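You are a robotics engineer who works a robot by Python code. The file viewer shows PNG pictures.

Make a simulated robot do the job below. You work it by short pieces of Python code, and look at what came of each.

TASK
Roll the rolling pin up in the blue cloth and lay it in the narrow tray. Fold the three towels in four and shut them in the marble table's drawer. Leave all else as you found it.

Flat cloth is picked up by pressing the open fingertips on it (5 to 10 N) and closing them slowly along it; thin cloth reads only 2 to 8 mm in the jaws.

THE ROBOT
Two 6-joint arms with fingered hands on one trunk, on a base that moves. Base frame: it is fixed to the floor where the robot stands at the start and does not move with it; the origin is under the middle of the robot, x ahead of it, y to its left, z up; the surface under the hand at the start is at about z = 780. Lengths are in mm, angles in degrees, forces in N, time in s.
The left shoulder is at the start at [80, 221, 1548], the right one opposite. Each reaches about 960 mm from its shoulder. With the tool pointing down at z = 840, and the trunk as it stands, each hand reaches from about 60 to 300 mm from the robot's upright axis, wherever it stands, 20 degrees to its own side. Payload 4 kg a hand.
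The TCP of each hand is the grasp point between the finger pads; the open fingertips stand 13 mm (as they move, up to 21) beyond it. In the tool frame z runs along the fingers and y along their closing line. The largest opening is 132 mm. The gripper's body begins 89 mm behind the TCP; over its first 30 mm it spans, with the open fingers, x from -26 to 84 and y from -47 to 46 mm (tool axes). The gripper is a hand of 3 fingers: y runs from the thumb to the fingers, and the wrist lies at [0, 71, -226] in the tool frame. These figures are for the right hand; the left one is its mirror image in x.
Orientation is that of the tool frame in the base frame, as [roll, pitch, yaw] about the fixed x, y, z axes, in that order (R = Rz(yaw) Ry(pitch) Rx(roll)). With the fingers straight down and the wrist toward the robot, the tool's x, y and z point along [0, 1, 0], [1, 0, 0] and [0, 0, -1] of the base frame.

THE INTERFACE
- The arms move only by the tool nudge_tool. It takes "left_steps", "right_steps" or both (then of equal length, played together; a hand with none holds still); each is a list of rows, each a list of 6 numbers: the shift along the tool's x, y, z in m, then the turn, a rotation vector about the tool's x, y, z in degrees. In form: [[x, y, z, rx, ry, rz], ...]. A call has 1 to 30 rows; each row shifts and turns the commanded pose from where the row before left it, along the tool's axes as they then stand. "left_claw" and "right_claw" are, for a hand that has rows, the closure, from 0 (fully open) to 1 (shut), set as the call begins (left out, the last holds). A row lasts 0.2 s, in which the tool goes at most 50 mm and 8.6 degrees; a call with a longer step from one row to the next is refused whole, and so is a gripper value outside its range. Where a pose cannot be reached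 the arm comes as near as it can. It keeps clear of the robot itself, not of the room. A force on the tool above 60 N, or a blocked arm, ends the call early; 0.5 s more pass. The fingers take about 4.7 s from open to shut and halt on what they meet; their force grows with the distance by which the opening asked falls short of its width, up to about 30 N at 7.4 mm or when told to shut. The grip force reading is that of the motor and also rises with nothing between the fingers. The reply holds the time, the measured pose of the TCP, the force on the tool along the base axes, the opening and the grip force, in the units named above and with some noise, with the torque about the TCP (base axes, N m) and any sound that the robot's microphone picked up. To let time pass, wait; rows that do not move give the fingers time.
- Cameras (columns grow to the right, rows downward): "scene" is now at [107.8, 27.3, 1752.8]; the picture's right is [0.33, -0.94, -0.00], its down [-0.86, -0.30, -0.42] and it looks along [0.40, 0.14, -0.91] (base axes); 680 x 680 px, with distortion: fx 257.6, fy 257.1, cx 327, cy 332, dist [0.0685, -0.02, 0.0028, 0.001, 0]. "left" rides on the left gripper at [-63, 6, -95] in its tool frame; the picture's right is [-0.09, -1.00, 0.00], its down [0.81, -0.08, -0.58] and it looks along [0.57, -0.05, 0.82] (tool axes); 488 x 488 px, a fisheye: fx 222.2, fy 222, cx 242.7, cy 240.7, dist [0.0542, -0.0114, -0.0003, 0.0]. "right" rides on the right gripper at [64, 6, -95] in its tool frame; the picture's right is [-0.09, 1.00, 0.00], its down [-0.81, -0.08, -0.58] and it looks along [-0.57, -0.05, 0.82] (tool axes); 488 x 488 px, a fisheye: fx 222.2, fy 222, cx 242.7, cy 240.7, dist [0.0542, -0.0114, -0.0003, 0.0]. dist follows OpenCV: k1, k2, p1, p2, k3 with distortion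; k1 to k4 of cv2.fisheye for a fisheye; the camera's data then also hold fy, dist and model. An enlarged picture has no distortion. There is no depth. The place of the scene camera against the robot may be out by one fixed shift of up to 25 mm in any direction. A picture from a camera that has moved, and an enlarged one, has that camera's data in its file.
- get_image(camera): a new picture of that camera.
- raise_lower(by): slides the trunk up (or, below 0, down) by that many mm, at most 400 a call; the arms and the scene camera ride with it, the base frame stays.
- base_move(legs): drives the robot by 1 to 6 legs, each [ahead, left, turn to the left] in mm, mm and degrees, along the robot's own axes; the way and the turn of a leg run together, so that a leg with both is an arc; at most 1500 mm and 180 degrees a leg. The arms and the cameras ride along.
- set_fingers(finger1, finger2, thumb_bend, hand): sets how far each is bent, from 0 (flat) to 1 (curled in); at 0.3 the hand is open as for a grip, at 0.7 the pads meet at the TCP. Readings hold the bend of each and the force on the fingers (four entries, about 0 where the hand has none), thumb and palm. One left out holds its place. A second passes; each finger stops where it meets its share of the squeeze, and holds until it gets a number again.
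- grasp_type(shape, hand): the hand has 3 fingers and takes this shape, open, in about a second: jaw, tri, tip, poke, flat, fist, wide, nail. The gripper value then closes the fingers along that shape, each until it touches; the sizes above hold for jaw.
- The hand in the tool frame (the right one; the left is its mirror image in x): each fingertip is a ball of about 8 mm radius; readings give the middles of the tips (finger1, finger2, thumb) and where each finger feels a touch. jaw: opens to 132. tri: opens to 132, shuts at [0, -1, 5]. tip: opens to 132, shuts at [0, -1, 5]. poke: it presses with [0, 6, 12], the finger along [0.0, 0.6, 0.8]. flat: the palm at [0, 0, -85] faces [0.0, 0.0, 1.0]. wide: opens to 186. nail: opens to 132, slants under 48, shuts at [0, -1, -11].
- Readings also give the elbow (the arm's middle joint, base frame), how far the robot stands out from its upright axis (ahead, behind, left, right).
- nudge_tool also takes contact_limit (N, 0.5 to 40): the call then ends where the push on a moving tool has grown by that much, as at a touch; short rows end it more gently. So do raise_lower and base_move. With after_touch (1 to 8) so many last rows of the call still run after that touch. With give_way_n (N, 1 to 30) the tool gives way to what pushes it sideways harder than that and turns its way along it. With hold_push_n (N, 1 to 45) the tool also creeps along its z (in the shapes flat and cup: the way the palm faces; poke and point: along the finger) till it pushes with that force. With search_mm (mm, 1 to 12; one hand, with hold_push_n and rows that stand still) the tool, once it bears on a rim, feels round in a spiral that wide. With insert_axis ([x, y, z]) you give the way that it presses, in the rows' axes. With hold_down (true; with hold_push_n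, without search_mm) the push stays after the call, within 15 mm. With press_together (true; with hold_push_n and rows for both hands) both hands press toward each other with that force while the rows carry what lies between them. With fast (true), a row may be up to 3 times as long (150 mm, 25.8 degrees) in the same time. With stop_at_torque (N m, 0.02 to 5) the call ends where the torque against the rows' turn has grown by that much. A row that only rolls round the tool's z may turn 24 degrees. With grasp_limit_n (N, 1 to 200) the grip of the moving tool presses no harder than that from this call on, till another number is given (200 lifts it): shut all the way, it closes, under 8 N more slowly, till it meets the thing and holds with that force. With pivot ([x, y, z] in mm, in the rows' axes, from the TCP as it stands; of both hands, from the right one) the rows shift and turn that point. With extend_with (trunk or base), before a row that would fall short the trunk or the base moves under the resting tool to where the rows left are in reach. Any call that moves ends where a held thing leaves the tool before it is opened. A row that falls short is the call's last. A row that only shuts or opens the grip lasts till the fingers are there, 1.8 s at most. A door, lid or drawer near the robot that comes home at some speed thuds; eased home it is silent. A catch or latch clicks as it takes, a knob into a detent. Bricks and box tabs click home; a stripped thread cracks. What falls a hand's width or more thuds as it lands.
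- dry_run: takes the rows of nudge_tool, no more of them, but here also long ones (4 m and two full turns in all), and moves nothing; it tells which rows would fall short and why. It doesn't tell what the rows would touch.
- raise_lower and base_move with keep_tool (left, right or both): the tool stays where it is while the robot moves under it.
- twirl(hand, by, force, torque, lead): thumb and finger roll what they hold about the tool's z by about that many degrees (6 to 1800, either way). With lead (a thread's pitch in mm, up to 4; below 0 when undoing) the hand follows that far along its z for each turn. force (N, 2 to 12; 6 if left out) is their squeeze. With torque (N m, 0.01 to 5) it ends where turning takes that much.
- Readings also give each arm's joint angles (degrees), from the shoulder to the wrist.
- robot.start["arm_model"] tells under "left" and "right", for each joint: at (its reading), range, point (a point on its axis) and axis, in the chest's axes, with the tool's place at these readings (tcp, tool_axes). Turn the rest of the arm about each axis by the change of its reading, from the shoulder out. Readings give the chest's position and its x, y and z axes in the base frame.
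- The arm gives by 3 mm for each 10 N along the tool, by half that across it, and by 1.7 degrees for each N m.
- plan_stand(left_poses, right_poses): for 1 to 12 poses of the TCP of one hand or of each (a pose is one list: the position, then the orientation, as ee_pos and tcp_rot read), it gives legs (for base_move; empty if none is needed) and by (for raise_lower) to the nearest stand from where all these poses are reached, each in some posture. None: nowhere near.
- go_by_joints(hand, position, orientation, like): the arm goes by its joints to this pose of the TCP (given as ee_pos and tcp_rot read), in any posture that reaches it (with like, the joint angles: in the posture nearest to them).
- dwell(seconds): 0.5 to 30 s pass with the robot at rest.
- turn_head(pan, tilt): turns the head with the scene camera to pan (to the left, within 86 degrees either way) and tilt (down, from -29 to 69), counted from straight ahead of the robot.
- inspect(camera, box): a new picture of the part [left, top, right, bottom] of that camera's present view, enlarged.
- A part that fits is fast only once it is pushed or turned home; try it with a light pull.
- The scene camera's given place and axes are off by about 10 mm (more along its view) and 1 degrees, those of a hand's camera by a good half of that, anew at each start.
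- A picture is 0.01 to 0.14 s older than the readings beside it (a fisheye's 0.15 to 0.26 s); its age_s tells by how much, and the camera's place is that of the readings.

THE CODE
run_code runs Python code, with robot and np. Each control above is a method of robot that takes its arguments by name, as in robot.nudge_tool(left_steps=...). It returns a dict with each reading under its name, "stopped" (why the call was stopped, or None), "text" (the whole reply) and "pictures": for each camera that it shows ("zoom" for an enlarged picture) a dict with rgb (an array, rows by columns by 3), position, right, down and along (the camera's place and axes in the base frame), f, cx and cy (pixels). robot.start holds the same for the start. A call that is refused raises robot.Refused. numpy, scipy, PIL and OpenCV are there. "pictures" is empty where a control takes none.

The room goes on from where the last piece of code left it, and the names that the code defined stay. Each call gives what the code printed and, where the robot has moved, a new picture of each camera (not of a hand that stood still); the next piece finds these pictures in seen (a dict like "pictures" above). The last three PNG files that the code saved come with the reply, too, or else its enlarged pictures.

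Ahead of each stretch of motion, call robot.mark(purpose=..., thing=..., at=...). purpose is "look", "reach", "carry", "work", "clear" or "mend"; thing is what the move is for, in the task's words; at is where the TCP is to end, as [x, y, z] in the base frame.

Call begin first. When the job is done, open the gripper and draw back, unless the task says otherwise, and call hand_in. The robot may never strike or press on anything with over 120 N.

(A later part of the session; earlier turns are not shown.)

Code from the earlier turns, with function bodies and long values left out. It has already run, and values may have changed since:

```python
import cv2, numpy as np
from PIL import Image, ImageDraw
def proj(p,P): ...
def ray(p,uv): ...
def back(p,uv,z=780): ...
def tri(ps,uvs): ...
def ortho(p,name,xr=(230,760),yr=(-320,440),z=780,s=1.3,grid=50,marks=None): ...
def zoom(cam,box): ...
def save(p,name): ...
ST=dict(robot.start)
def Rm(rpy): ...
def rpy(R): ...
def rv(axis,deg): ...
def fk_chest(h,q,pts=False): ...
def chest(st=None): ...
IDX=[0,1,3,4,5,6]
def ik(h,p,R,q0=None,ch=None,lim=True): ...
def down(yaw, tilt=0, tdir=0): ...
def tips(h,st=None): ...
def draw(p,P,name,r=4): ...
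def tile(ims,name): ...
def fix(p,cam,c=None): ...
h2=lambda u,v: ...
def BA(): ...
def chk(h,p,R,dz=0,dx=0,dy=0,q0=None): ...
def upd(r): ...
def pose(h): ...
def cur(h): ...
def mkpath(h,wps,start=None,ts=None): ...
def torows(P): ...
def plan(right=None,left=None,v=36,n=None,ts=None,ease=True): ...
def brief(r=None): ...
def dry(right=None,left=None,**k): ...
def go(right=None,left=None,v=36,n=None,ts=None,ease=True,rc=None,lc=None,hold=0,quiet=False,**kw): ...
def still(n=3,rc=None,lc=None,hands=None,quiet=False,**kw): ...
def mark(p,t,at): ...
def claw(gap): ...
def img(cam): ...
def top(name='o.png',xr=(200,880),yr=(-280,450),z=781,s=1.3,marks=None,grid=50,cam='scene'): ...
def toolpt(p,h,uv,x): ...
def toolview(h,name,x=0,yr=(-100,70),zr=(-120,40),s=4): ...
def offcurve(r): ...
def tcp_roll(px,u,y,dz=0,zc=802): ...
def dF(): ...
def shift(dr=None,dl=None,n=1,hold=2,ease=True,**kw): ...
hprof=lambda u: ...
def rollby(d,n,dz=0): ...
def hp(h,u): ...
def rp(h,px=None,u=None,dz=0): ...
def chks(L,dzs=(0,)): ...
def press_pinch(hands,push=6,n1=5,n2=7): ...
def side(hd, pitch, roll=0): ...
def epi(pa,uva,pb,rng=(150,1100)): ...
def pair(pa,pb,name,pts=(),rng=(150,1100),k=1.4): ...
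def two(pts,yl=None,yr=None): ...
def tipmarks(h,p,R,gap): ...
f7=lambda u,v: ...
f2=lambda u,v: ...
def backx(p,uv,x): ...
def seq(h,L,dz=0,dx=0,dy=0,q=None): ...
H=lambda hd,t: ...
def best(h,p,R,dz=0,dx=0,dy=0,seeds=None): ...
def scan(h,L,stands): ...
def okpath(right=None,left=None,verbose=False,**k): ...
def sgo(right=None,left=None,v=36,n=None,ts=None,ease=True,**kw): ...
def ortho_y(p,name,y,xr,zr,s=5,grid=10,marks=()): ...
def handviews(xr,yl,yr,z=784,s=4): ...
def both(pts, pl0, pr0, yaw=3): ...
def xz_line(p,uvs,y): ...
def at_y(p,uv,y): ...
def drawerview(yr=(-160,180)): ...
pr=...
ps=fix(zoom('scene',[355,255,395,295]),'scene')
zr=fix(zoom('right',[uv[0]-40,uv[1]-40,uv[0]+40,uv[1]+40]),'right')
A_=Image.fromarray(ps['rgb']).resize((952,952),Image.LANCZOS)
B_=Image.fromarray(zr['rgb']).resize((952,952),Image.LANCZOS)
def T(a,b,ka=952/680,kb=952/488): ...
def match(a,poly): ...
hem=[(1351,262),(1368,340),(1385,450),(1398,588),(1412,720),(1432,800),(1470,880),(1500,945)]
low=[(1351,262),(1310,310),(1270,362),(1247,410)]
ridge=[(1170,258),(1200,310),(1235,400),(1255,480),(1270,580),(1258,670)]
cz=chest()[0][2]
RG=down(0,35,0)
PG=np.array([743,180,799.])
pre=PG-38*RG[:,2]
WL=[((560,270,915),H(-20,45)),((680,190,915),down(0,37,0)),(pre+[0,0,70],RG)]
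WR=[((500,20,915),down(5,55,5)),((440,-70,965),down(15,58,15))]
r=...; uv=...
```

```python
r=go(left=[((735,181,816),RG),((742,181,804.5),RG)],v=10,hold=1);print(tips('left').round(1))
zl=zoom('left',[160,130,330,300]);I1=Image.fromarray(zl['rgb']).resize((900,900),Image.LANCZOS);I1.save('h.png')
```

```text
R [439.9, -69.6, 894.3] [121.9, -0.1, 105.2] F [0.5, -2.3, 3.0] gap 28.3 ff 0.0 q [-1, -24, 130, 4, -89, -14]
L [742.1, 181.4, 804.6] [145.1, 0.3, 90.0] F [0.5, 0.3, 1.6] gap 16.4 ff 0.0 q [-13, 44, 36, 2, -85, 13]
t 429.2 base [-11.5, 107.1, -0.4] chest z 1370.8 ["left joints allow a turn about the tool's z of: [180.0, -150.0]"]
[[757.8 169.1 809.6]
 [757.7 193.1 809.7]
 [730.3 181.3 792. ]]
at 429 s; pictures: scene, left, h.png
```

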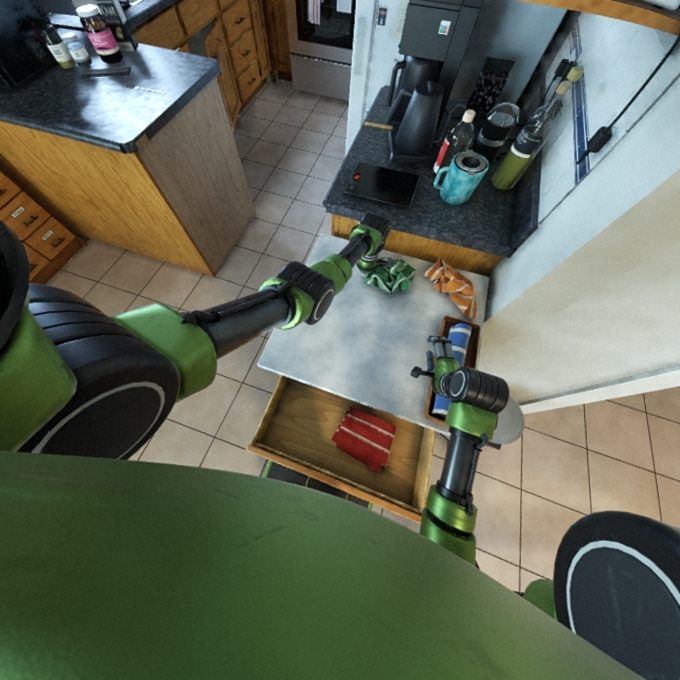

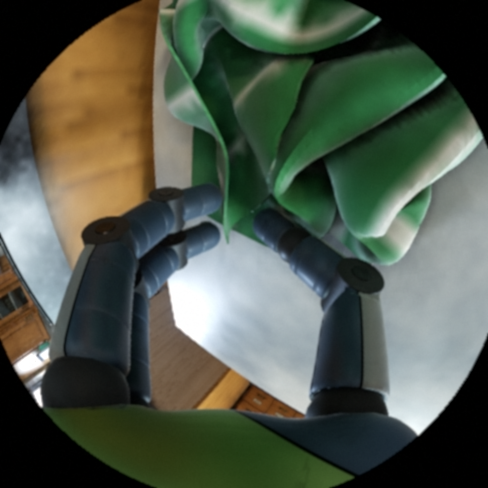

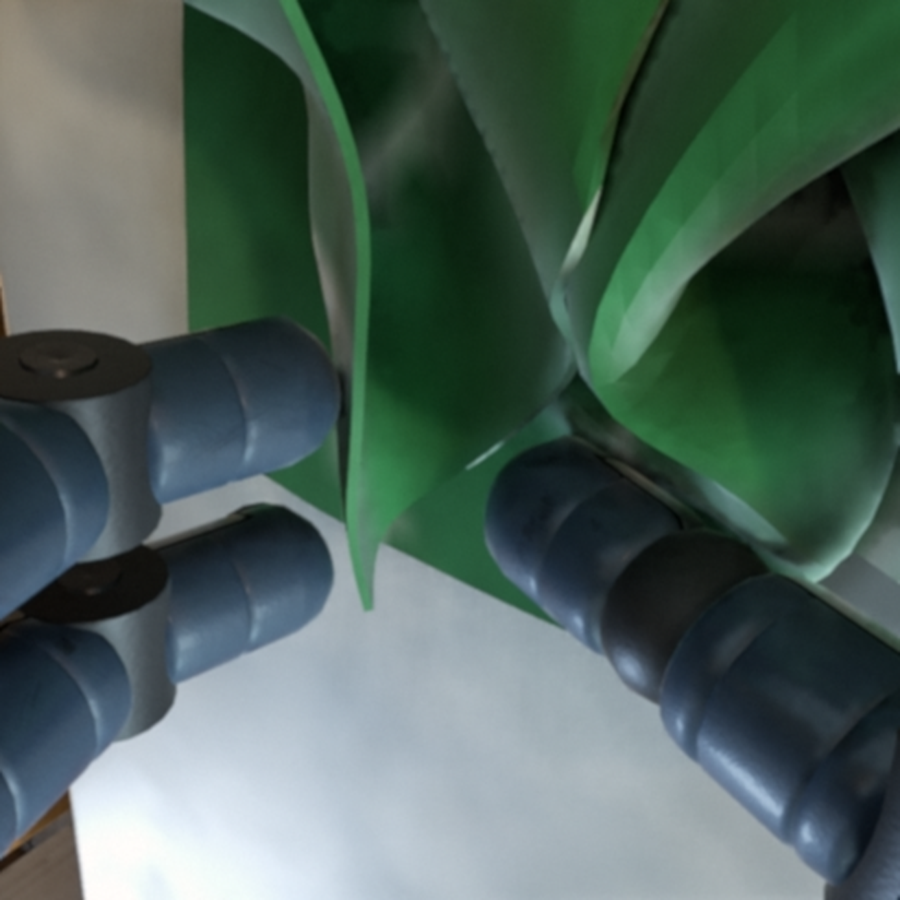

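```python
R=pose('left')[1];st=lambda v:list(R.T@np.array(v)/1000)+[0,0,0]
upd(robot.nudge_tool(left_steps=[st([1,-2,2]),st([2,-2.5,-1.5])]))
r=upd(robot.nudge_tool(left_steps=[st([0,0,0]),st([-.5,0,-2]),st([-.5,0,-2.5]),st([0,0,-1.5]),st([0,0,0]),st([0,0,0])],left_claw=1,grasp_limit_n=12));brief(r)
print(ST['left_fingertips'],tips('left').round(1))
zl=zoom('left',[160,130,330,300]);I1=Image.fromarray(zl['rgb']).resize((900,900),Image.LANCZOS);I1.save('h.png')
```

```text
R [440.0, -69.6, 894.3] [121.9, -0.1, 105.2] F [0.7, -2.4, 3.2] gap 28.3 ff 0.1 q [-1, -24, 130, 4, -89, -14]
L [744.1, 177.2, 799.3] [145.1, 0.3, 90.0] F [0.2, 0.2, 1.8] gap 0.0 ff 12.0 q [-14, 46, 31, 2, -82, 14]
t 432.7 base [-11.5, 107.1, -0.4] chest z 1370.8 ["left joints allow a turn about the tool's z of: [180.0, -150.0]"]
[[-11.8, 5.2, 5.9], [11.5, 0.3, 4.1], [0.2, -5.7, 4.2]] [[751.7 165.4 797.5]
 [746.7 188.7 796. ]
 [741.8 177.4 792.6]]
at 433 s; pictures: scene, left, h.png
```

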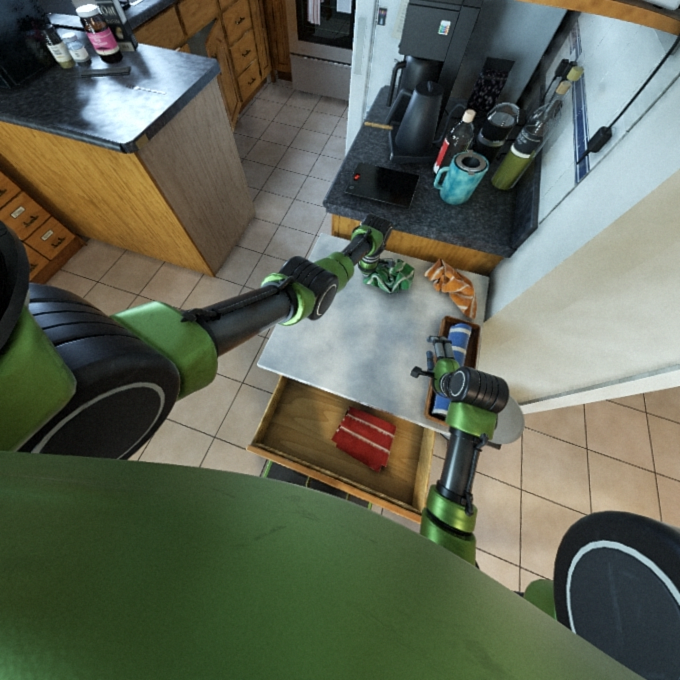

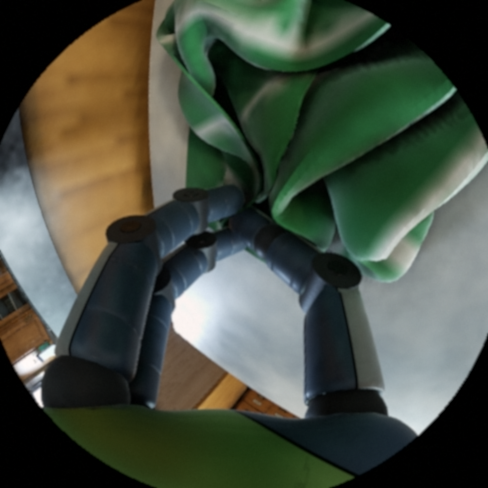

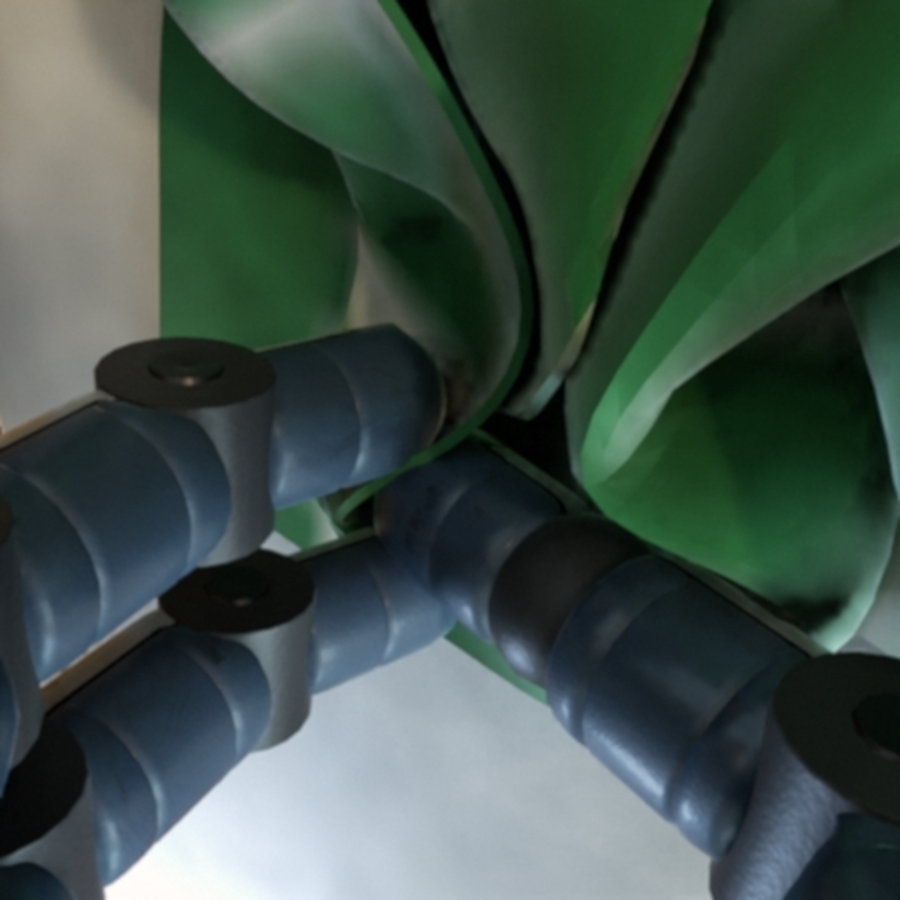

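```python
mark('carry','green towel',(560,260,1120))
r=go(left=[((738,180,825),down(0,37,0)),((705,200,890),down(0,45,0))],v=16)
print(ST['left_fingertips'])
zl=zoom('left',[110,60,380,330]);I1=Image.fromarray(zl['rgb']).resize((900,900),Image.LANCZOS)
zr=zoom('right',[230,0,350,120]);tile([I1,Image.fromarray(zr['rgb']).resize((900,900),Image.LANCZOS)],'h.png')
```

```text
R [439.9, -69.5, 894.3] [121.9, -0.1, 105.2] F [0.8, -2.2, 2.9] gap 28.3 ff 0.0 q [-1, -24, 130, 4, -89, -14]
L [704.5, 200.3, 890.5] [135.1, -0.3, 89.8] F [0.7, -0.3, 1.1] gap 0.0 ff 11.7 q [-14, 26, 78, -2, -100, 13]
t 436.1 base [-11.5, 107.1, -0.4] chest z 1370.8 ["left joints allow a turn about the tool's z of: [180.0, -150.0]"]
[[-11.8, 5.2, 5.9], [11.5, 0.3, 4.1], [0.2, -5.7, 4.2]]
at 437 s; pictures: scene, left, h.png
```

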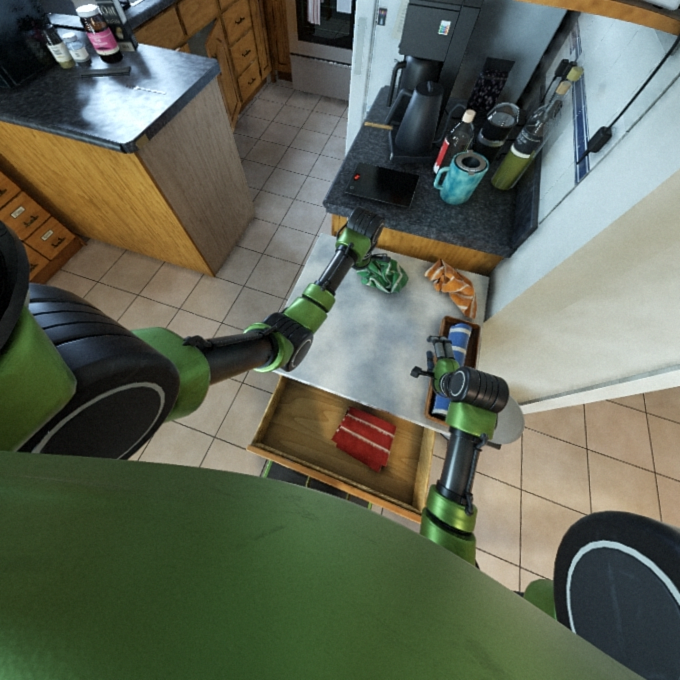

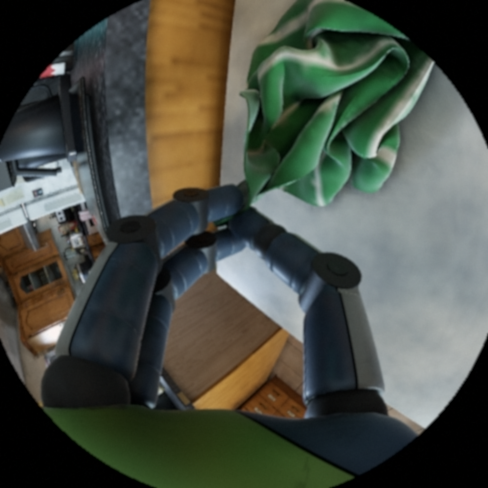

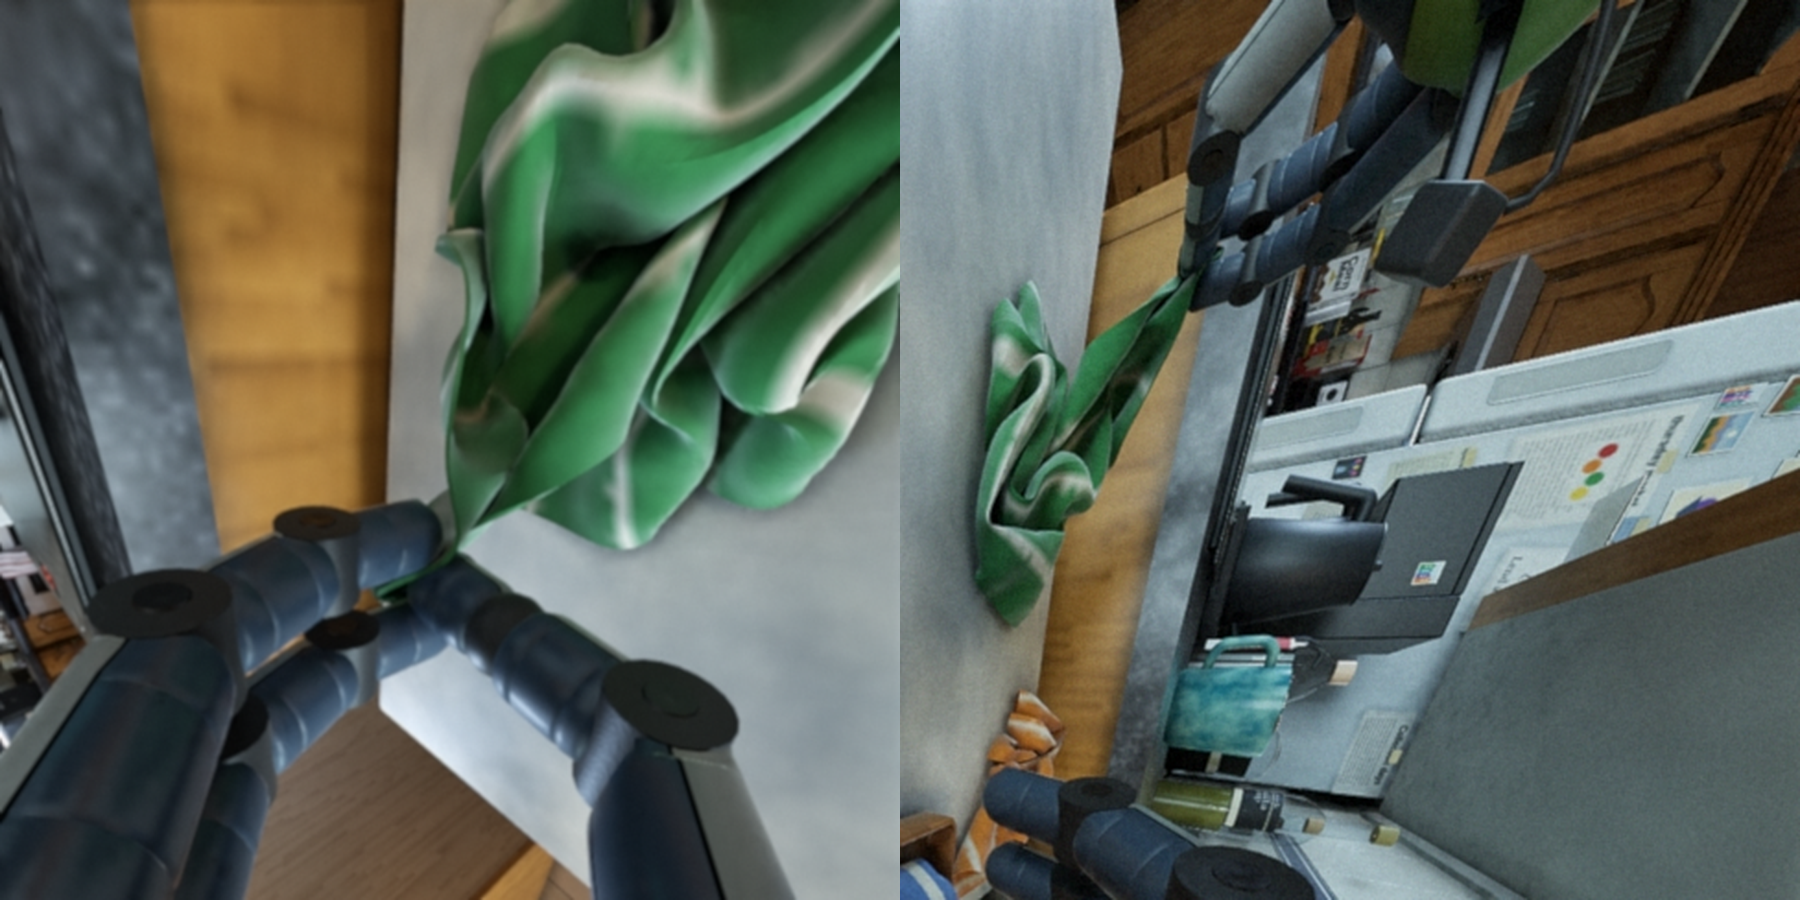

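```python
done=False
for W in ([((660,225,945),down(0,60,0)),((590,250,985),down(0,78,0))],[((665,225,945),down(0,62,0)),((610,250,985),down(0,85,0))],[((670,225,940),down(0,62,0)),((630,250,975),down(0,80,0))]):
    if okpath(left=W,v=22):
        r=go(left=W,v=22);done=True;break
if done:
    r=upd(robot.raise_lower(by=214));brief(r);print(ST['left_fingertips'])
    still(4,hands=['left'],quiet=True) if False else None
    ps=fix(zoom('scene',[270,190,410,330]),'scene');pr=fix(img('right'),'right')
    tile([Image.fromarray(ps['rgb']).resize((900,900),Image.LANCZOS),Image.fromarray(pr['rgb']).resize((900,900),Image.LANCZOS)],'h.png')
```

```text
R [440.1, -69.4, 894.3] [121.9, -0.1, 105.2] F [0.9, -2.2, 3.2] gap 28.3 ff 0.0 q [-1, -23, 130, 4, -89, -14]
L [589.7, 250.0, 984.9] [101.9, 0.1, 90.2] F [2.3, -0.5, 2.7] gap 0.0 ff 11.9 q [-14, -6, 121, -9, -77, 13]
t 443.1 base [-11.5, 107.1, -0.4] chest z 1370.9 ["left joints allow a turn about the tool's z of: [180.0, -150.0]"]
R [440.3, -69.5, 1107.8] [121.9, 0.0, 105.1] F [0.6, -2.1, 2.6] gap 28.3 ff 0.1 q [-1, -23, 130, 4, -89, -14]
L [589.3, 249.9, 1197.8] [101.9, 0.1, 90.2] F [1.9, -0.7, 1.9] gap 0.0 ff 11.9 q [-14, -6, 121, -9, -77, 13]
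t 446.3 base [-11.5, 107.1, -0.4] chest z 1584.3 []
[[-11.8, 4.2, 6.0], [11.5, 0.3, 4.1], [0.0, -3.9, 4.5]]
at 447 s; pictures: scene, right, left, h.png
```

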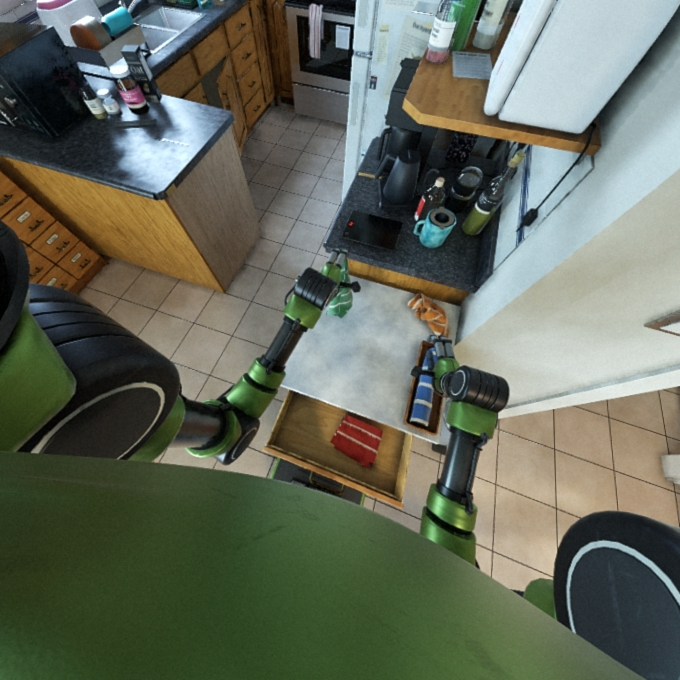

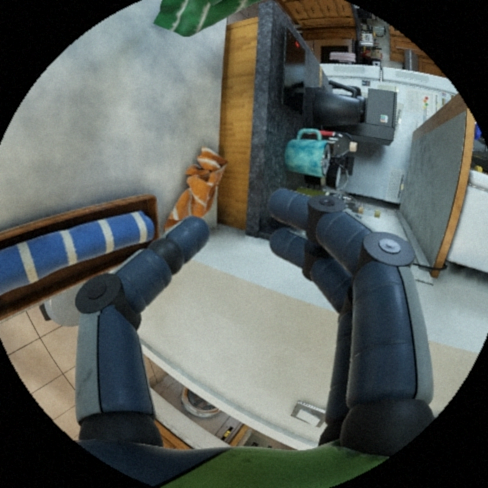

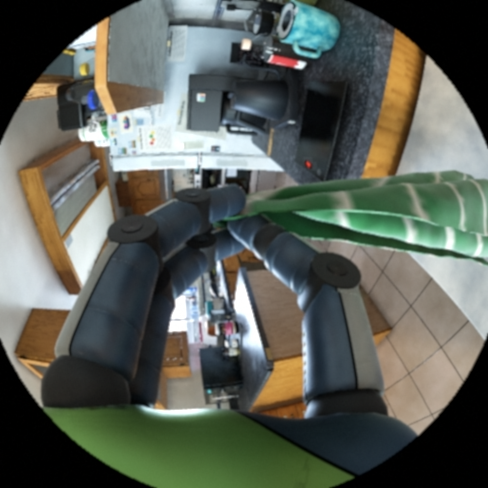

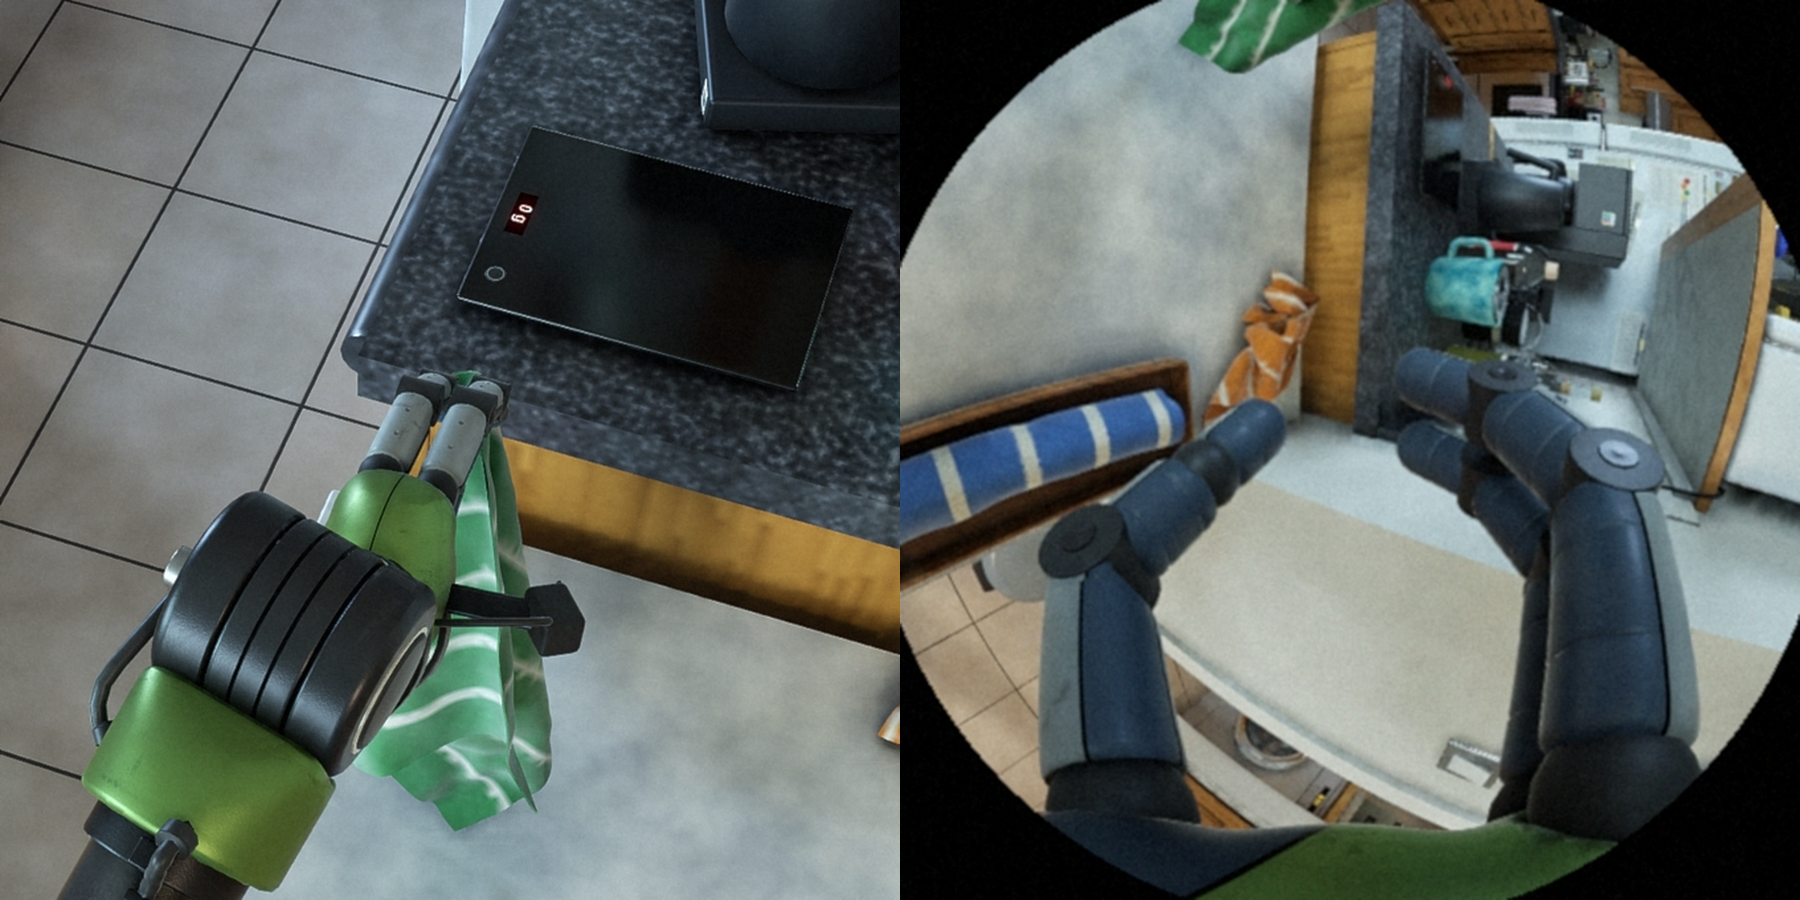

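```python
mark('reach','green towel',(500,70,985))
W=[((470,0,1050),side(35,22,-45)),((500,70,985),side(55,8))]
print(np.round(side(35,22,-45),2),np.round(pose('right')[1],2))
r=sgo(right=W,rc=claw(32))
ps=fix(zoom('scene',[310,255,380,325]),'scene');pr=fix(img('right'),'right')
uv=proj(pr,[[600,235,980]])[0];print(uv)
zr=fix(zoom('right',[max(0,uv[0]-170),max(0,uv[1]-170),uv[0]+170,uv[1]+170]),'right')
tile([Image.fromarray(ps['rgb']).resize((952,952),Image.LANCZOS),Image.fromarray(zr['rgb']).resize((952,952),Image.LANCZOS)],'h.png');print(zr['rgb'].shape)
```

```text
[[-0.2  0.6  0.8]
 [ 0.7 -0.4  0.5]
 [ 0.7  0.7 -0.4]] [[-0.3  0.5  0.8]
 [ 1.   0.1  0.2]
 [ 0.   0.8 -0.5]]
R [500.0, 70.1, 985.8] [180.0, -82.1, 55.1] F [-0.6, -1.9, 2.5] gap 30.1 ff 0.1 q [6, 7, 54, 79, -97, -25]
L [589.4, 249.8, 1198.8] [101.9, 0.1, 90.2] F [1.9, -0.5, 2.1] gap 0.0 ff 12.0 q [-14, -6, 121, -9, -77, 13]
t 451.9 base [-11.5, 107.1, -0.4] chest z 1584.2 ["right joints allow a turn about the tool's z of: [160.0, -140.0]"]
[228.2 134.7]
(488, 488, 3)
at 452 s; pictures: scene, right, h.png
```

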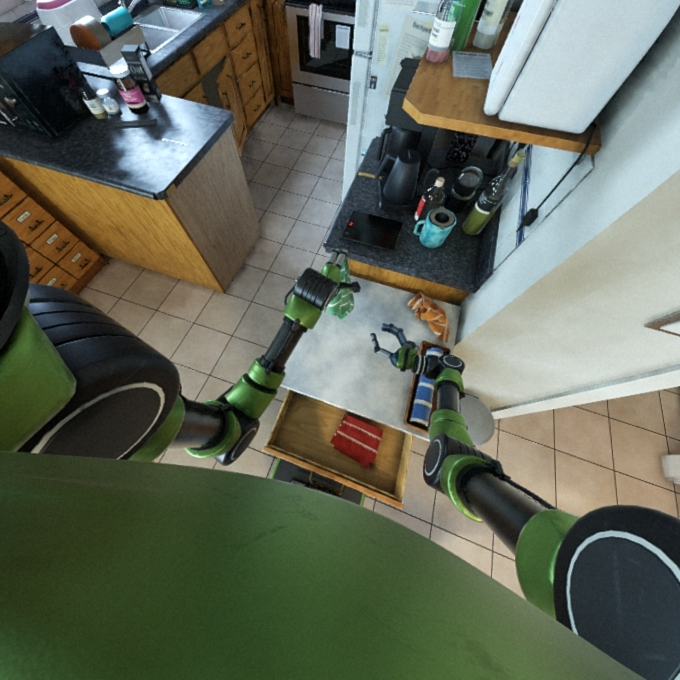

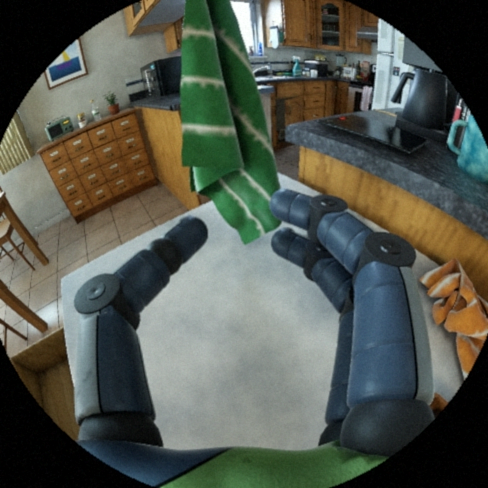

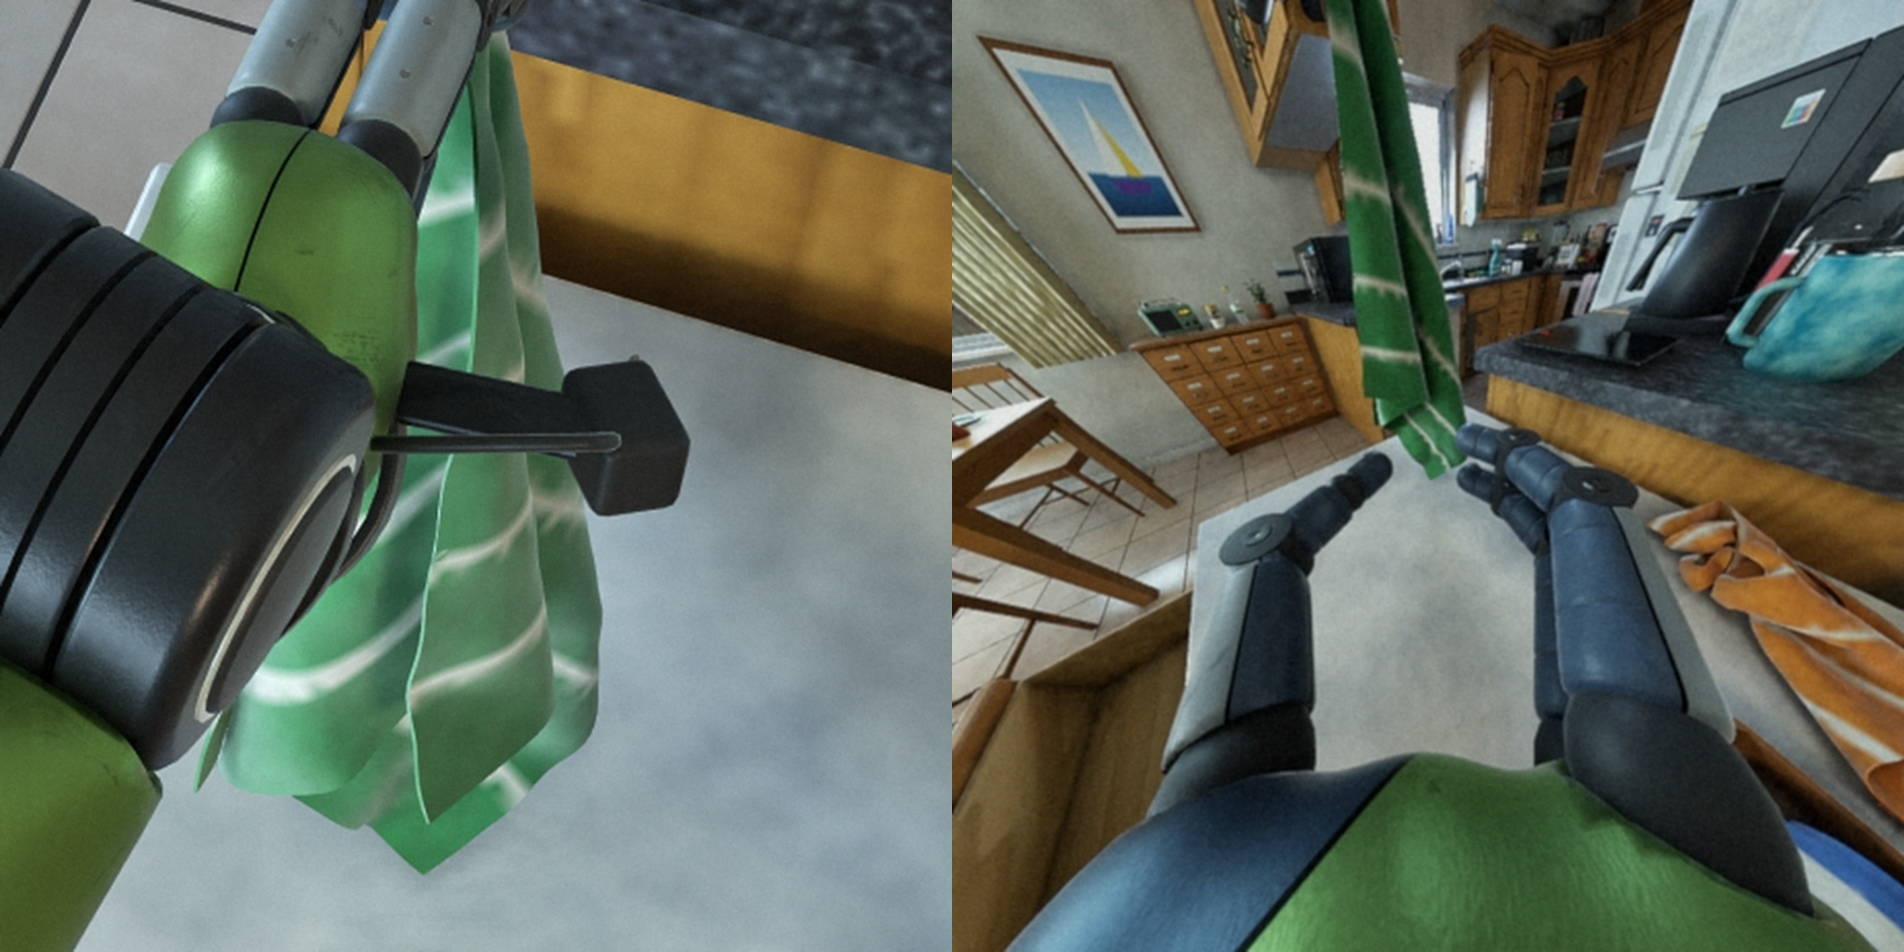

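```python
ps=fix(zoom('scene',[320,285,365,330]),'scene');zr=fix(zoom('right',[150,100,300,250]),'right')
tile([Image.fromarray(ps['rgb']).resize((952,952),Image.LANCZOS),Image.fromarray(zr['rgb']).resize((952,952),Image.LANCZOS)],'h.png')
```

```text
at 452 s; pictures: h.png
```

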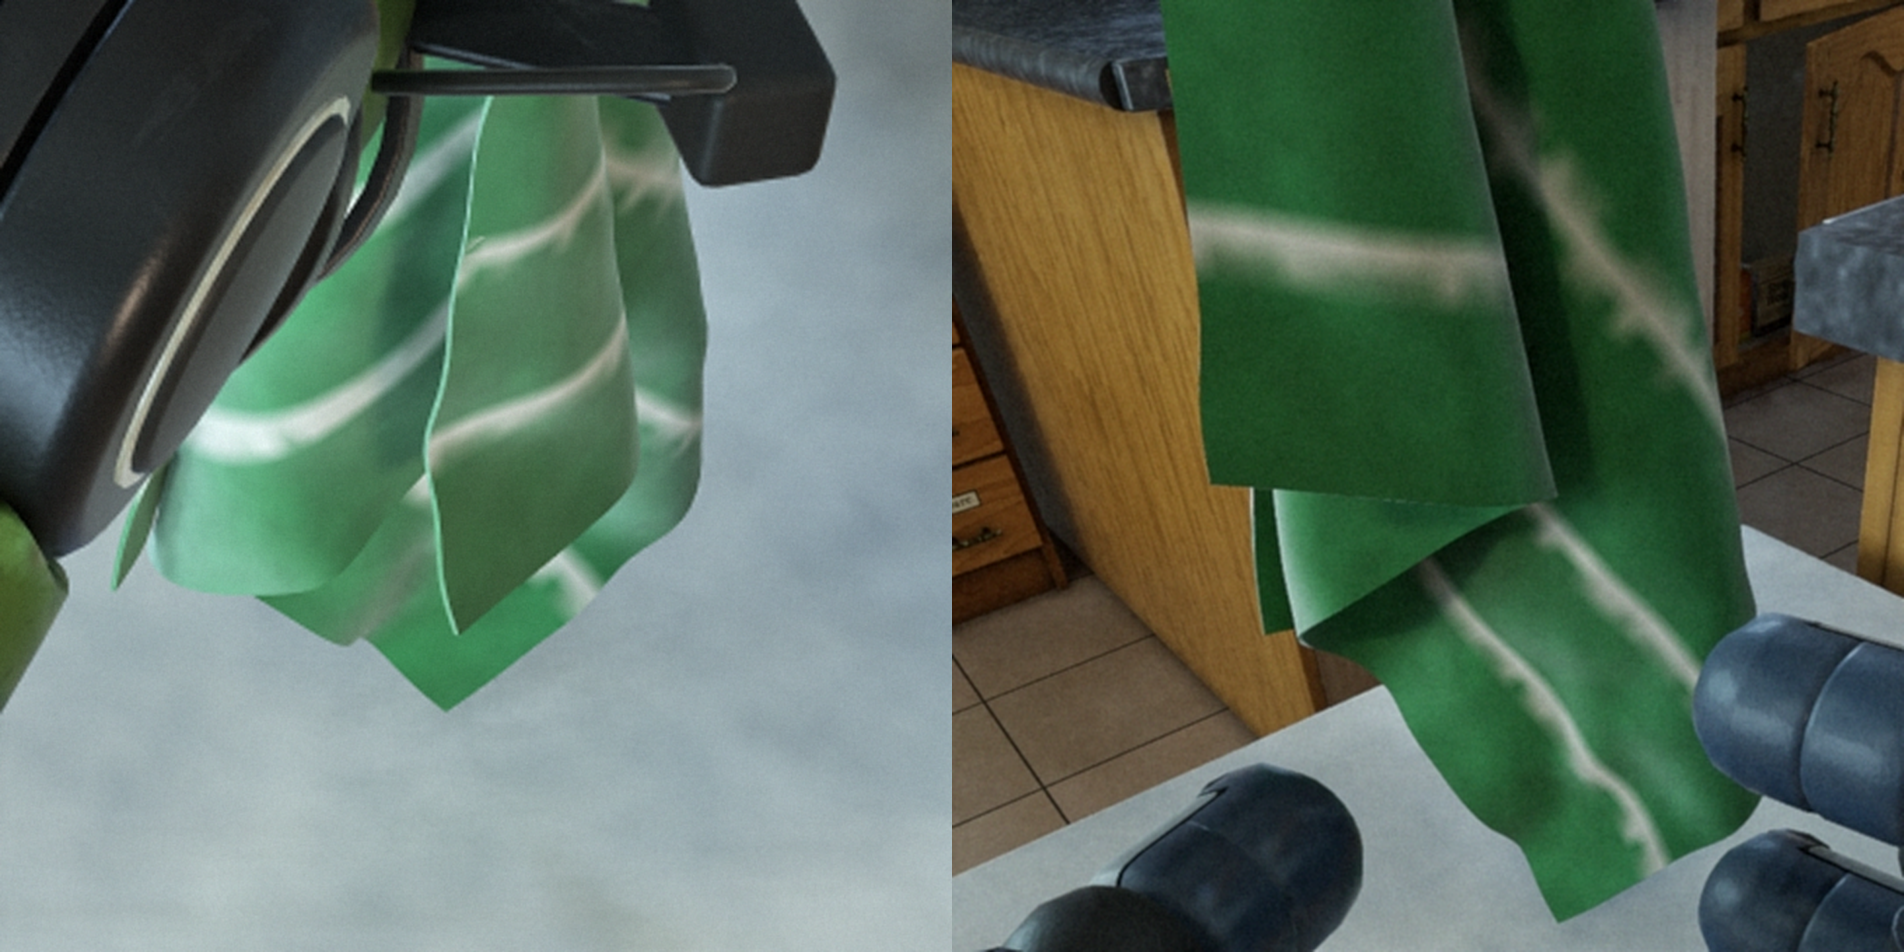

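```python
print('N',T((457,634),(1210,485)))
print('stripe on short edge',T((428,452),(1194,235)))
print('long edge end',T((636,478),(1556,497)))
for a in [(510,590),(570,545)]: print('long',match(a,[(1210,485),(1400,497),(1520,506),(1556,497)]))
print('bottom',T((447,711),(1560,921)))
print('other nb',T((115,591),(1264,634)))
print('lobe behind',match((165,575),[(1275,490),(1285,560),(1302,640),(1400,580),(1520,510)]),match((330,585),[(1302,640),(1400,580),(1520,510)]))
print(pose('left')[0])
```

```text
N (array([527.5, 214.1, 968.5]), [0.3, 0.3])
stripe on short edge (array([ 540.9,  225.8, 1005.9]), [0.1, 0.1])
long edge end (array([585.8, 193.7, 949.4]), [5.0, 5.0])
long (array([542.4, 208.4, 963.8]), [0.2, 0.2])
long (array([556.7, 201.3, 960.2]), [0.0, 0.0])
bottom (array([601.8, 230.4, 793. ]), [0.8, 0.8])
other nb (array([553.4, 289.3, 893.7]), [0.0, 0.0])
lobe behind (array([560.9, 281.5, 891.9]), [0.1, 0.1]) (array([558.4, 246.8, 913.7]), [0.0, 0.0])
[ 589.4  249.8 1198.8]
at 452 s; pictures: none, as the robot has not moved
```

```python
def frame(z,x):
    z=np.array(z,float);z/=np.linalg.norm(z);x=np.array(x,float);x-=z*(x@z);x/=np.linalg.norm(x);return np.array([x,np.cross(z,x),z]).T
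RN=frame((.951,-.168,-.259),(.33,.29,.9));CN=np.array([554,213.7,987.]);PN=CN-4.5*RN[:,2]
mark('reach','green towel',tuple(PN))
W=[((478,160,995),side(22,12,-8)),(PN-48*RN[:,2],RN)]
r=sgo(right=W,rc=claw(28),v=28)
def toolshow(h,P,R,gap,box,name='h.png',extra=()):
    zz=fix(zoom(h,box),h);I=Image.fromarray(zz['rgb']).resize((976,976),Image.LANCZOS);D=ImageDraw.Draw(I);g=gap/2+8
    k=976/zz['rgb'].shape[1]
    for t in([12,g,5],[-12,g,5],[0,-g,4],[0,0,4.5]):
        u=proj(zz,[np.array(P)+R@np.array(t)])[0]*k;D.ellipse([u[0]-6,u[1]-6,u[0]+6,u[1]+6],outline=(255,0,255),width=2)
    for X in extra:
        u=proj(zz,[X])[0]*k;D.ellipse([u[0]-4,u[1]-4,u[0]+4,u[1]+4],outline=(255,255,0),width=2)
    if name: I.save(name)
    return zz,I
zr,I=toolshow('right',PN,RN,28,[150,100,340,290],extra=[(527.5,214.1,968.5),(540.9,225.8,1005.9),(556.7,201.3,960.2)])
ps=fix(zoom('scene',[315,285,365,335]),'scene');save(ps,'z.png')
```

```text
15 rows: right hand would fall short: row 11, 12, 13, 14 (row 11: the arm can't take that pose from this posture; short by 3.0 mm and 2.0 degrees; another posture of the arm reaches the last pose; with extend_with the robot looks for a place from which the rows are in reach)
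right fingertips at the last pose, as now bent (base frame): [[511.0, 204.0, 1018.0], [504.0, 196.0, 996.0], [510.0, 246.0, 991.0]]
NOT RUN
at 452 s; pictures: scene, h.png, z.png
```

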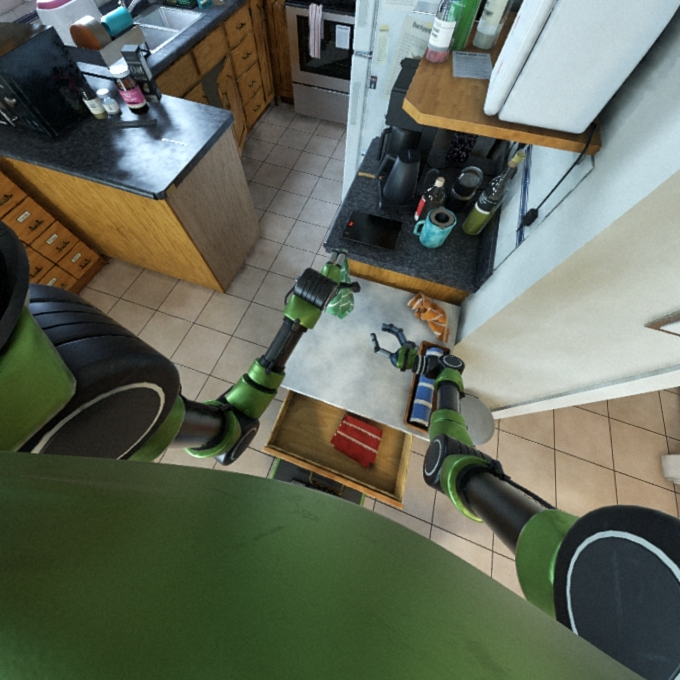

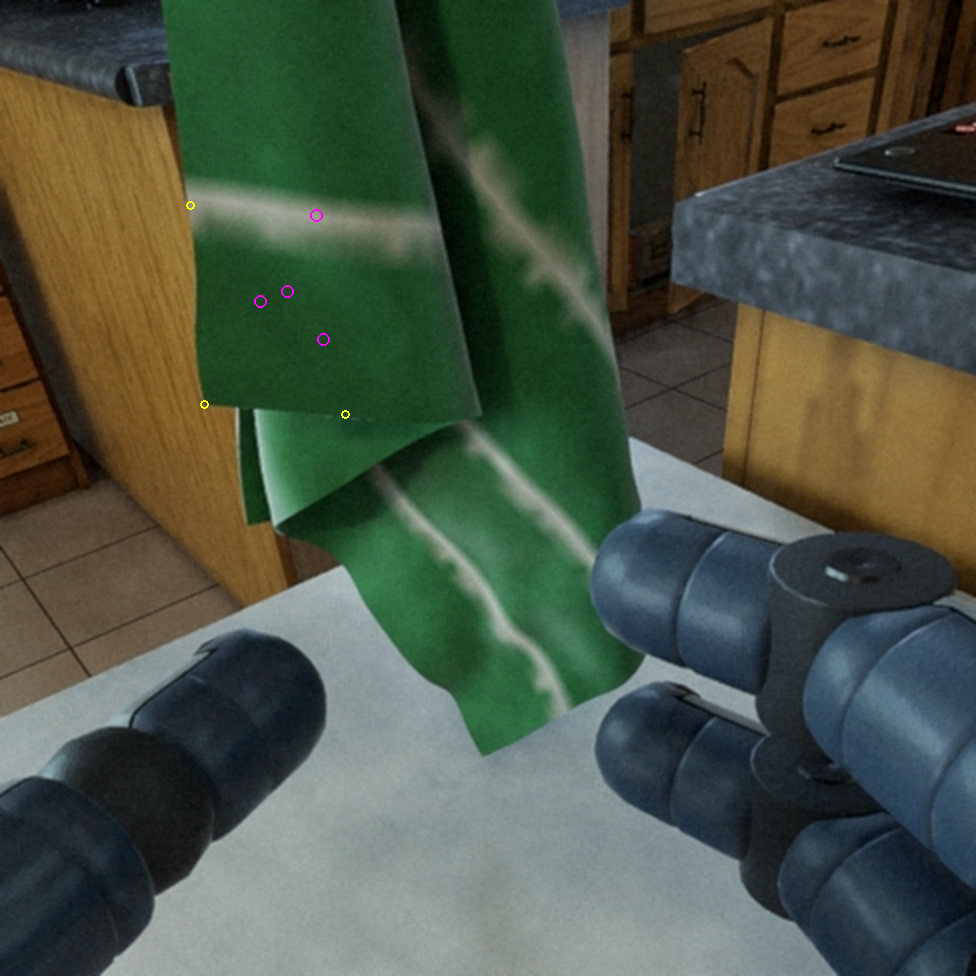

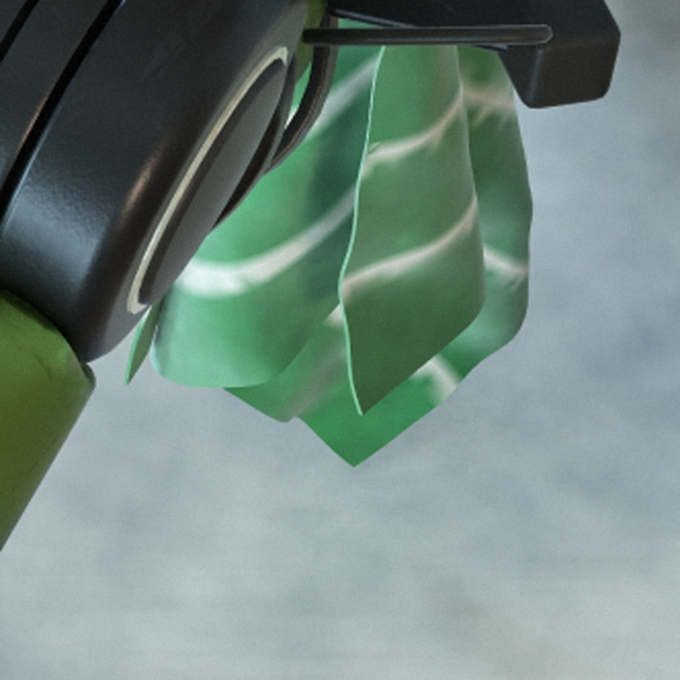

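```python
def hdp(hd,pitch): return np.array([np.cos(np.radians(pitch))*np.cos(np.radians(hd)),np.cos(np.radians(pitch))*np.sin(np.radians(hd)),-np.sin(np.radians(pitch))])
for hd,pt in ((-10,15),(0,15),(10,15),(0,5),(10,5),(0,25),(10,25)):
    Rn=frame(hdp(hd,pt),(.33,.29,.9));P_=CN-4.5*Rn[:,2]
    q=ST['right_joint angles'];o=[]
    for p_,R_ in [((478,160,995),side(25,12,-8)),(P_-48*Rn[:,2],Rn),(P_,Rn)]:
        q,e=chk('right',p_,R_,q0=q);o.append((q[IDX].round().astype(int).tolist(),round(e)))
    print(hd,pt,o)
```

```text
-10 15 [([-26, -11, 80, 93, -39, -14], 0), ([-55, 3, 71, 115, 23, -22], 0), ([-49, 8, 63, 111, 17, -20], 0)]
0 15 [([-26, -11, 80, 93, -39, -14], 0), ([-49, -2, 76, 134, 10, -44], 0), ([-44, 4, 67, 150, 4, -62], 0)]
10 15 [([-26, -11, 80, 93, -39, -14], 0), ([-42, -5, 79, 68, -10, 19], 0), ([-38, 2, 68, 85, -13, 0], 0)]
0 5 [([-26, -11, 80, 93, -39, -14], 0), ([-51, 1, 65, 49, 14, 34], 0), ([-45, 7, 56, 24, 13, 57], 0)]
10 5 [([-26, -11, 80, 93, -39, -14], 0), ([-43, -3, 68, 151, -14, -71], 0), ([-39, 4, 58, 142, -18, -63], 0)]
0 25 [([-26, -11, 80, 93, -39, -14], 0), ([-47, -2, 84, -4, -22, 99], 0), ([-42, 4, 74, 9, -17, 85], 0)]
10 25 [([-26, -11, 80, 93, -39, -14], 0), ([-40, -5, 86, 35, -23, 58], 0), ([-37, 2, 75, 47, -22, 44], 0)]
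at 452 s; pictures: none, as the robot has not moved
```

```python
RN=frame(hdp(12,24),(.33,.33,.88));PN=CN-4.5*RN[:,2];LD=np.array([.9,-.36,-.25])
mark('reach','green towel',tuple(PN))
W=[((480,160,997),side(32,17,-9)),(PN-48*LD,RN)]
r=sgo(right=W,rc=claw(30),v=26)
zr,I=toolshow('right',PN,RN,30,[150,100,340,290],extra=[(527.5,214.1,968.5),(540.9,225.8,1005.9),(556.7,201.3,960.2)])
ps=fix(zoom('scene',[315,285,365,335]),'scene');save(ps,'z.png')
```

```text
R [506.9, 230.7, 1000.9] [150.3, -61.9, 44.9] F [0.4, -2.7, 3.5] gap 28.7 ff 0.2 q [-42, -3, 82, 36, -22, 55]
L [589.4, 250.3, 1198.8] [101.9, 0.1, 90.2] F [2.0, -0.7, 1.9] gap 0.0 ff 12.2 q [-14, -6, 121, -9, -77, 13]
t 455.2 base [-11.5, 107.1, -0.4] chest z 1584.2 ["right joints allow a turn about the tool's z of: [10.0, -300.0]"]
at 455 s; pictures: scene, right, h.png, z.png
```

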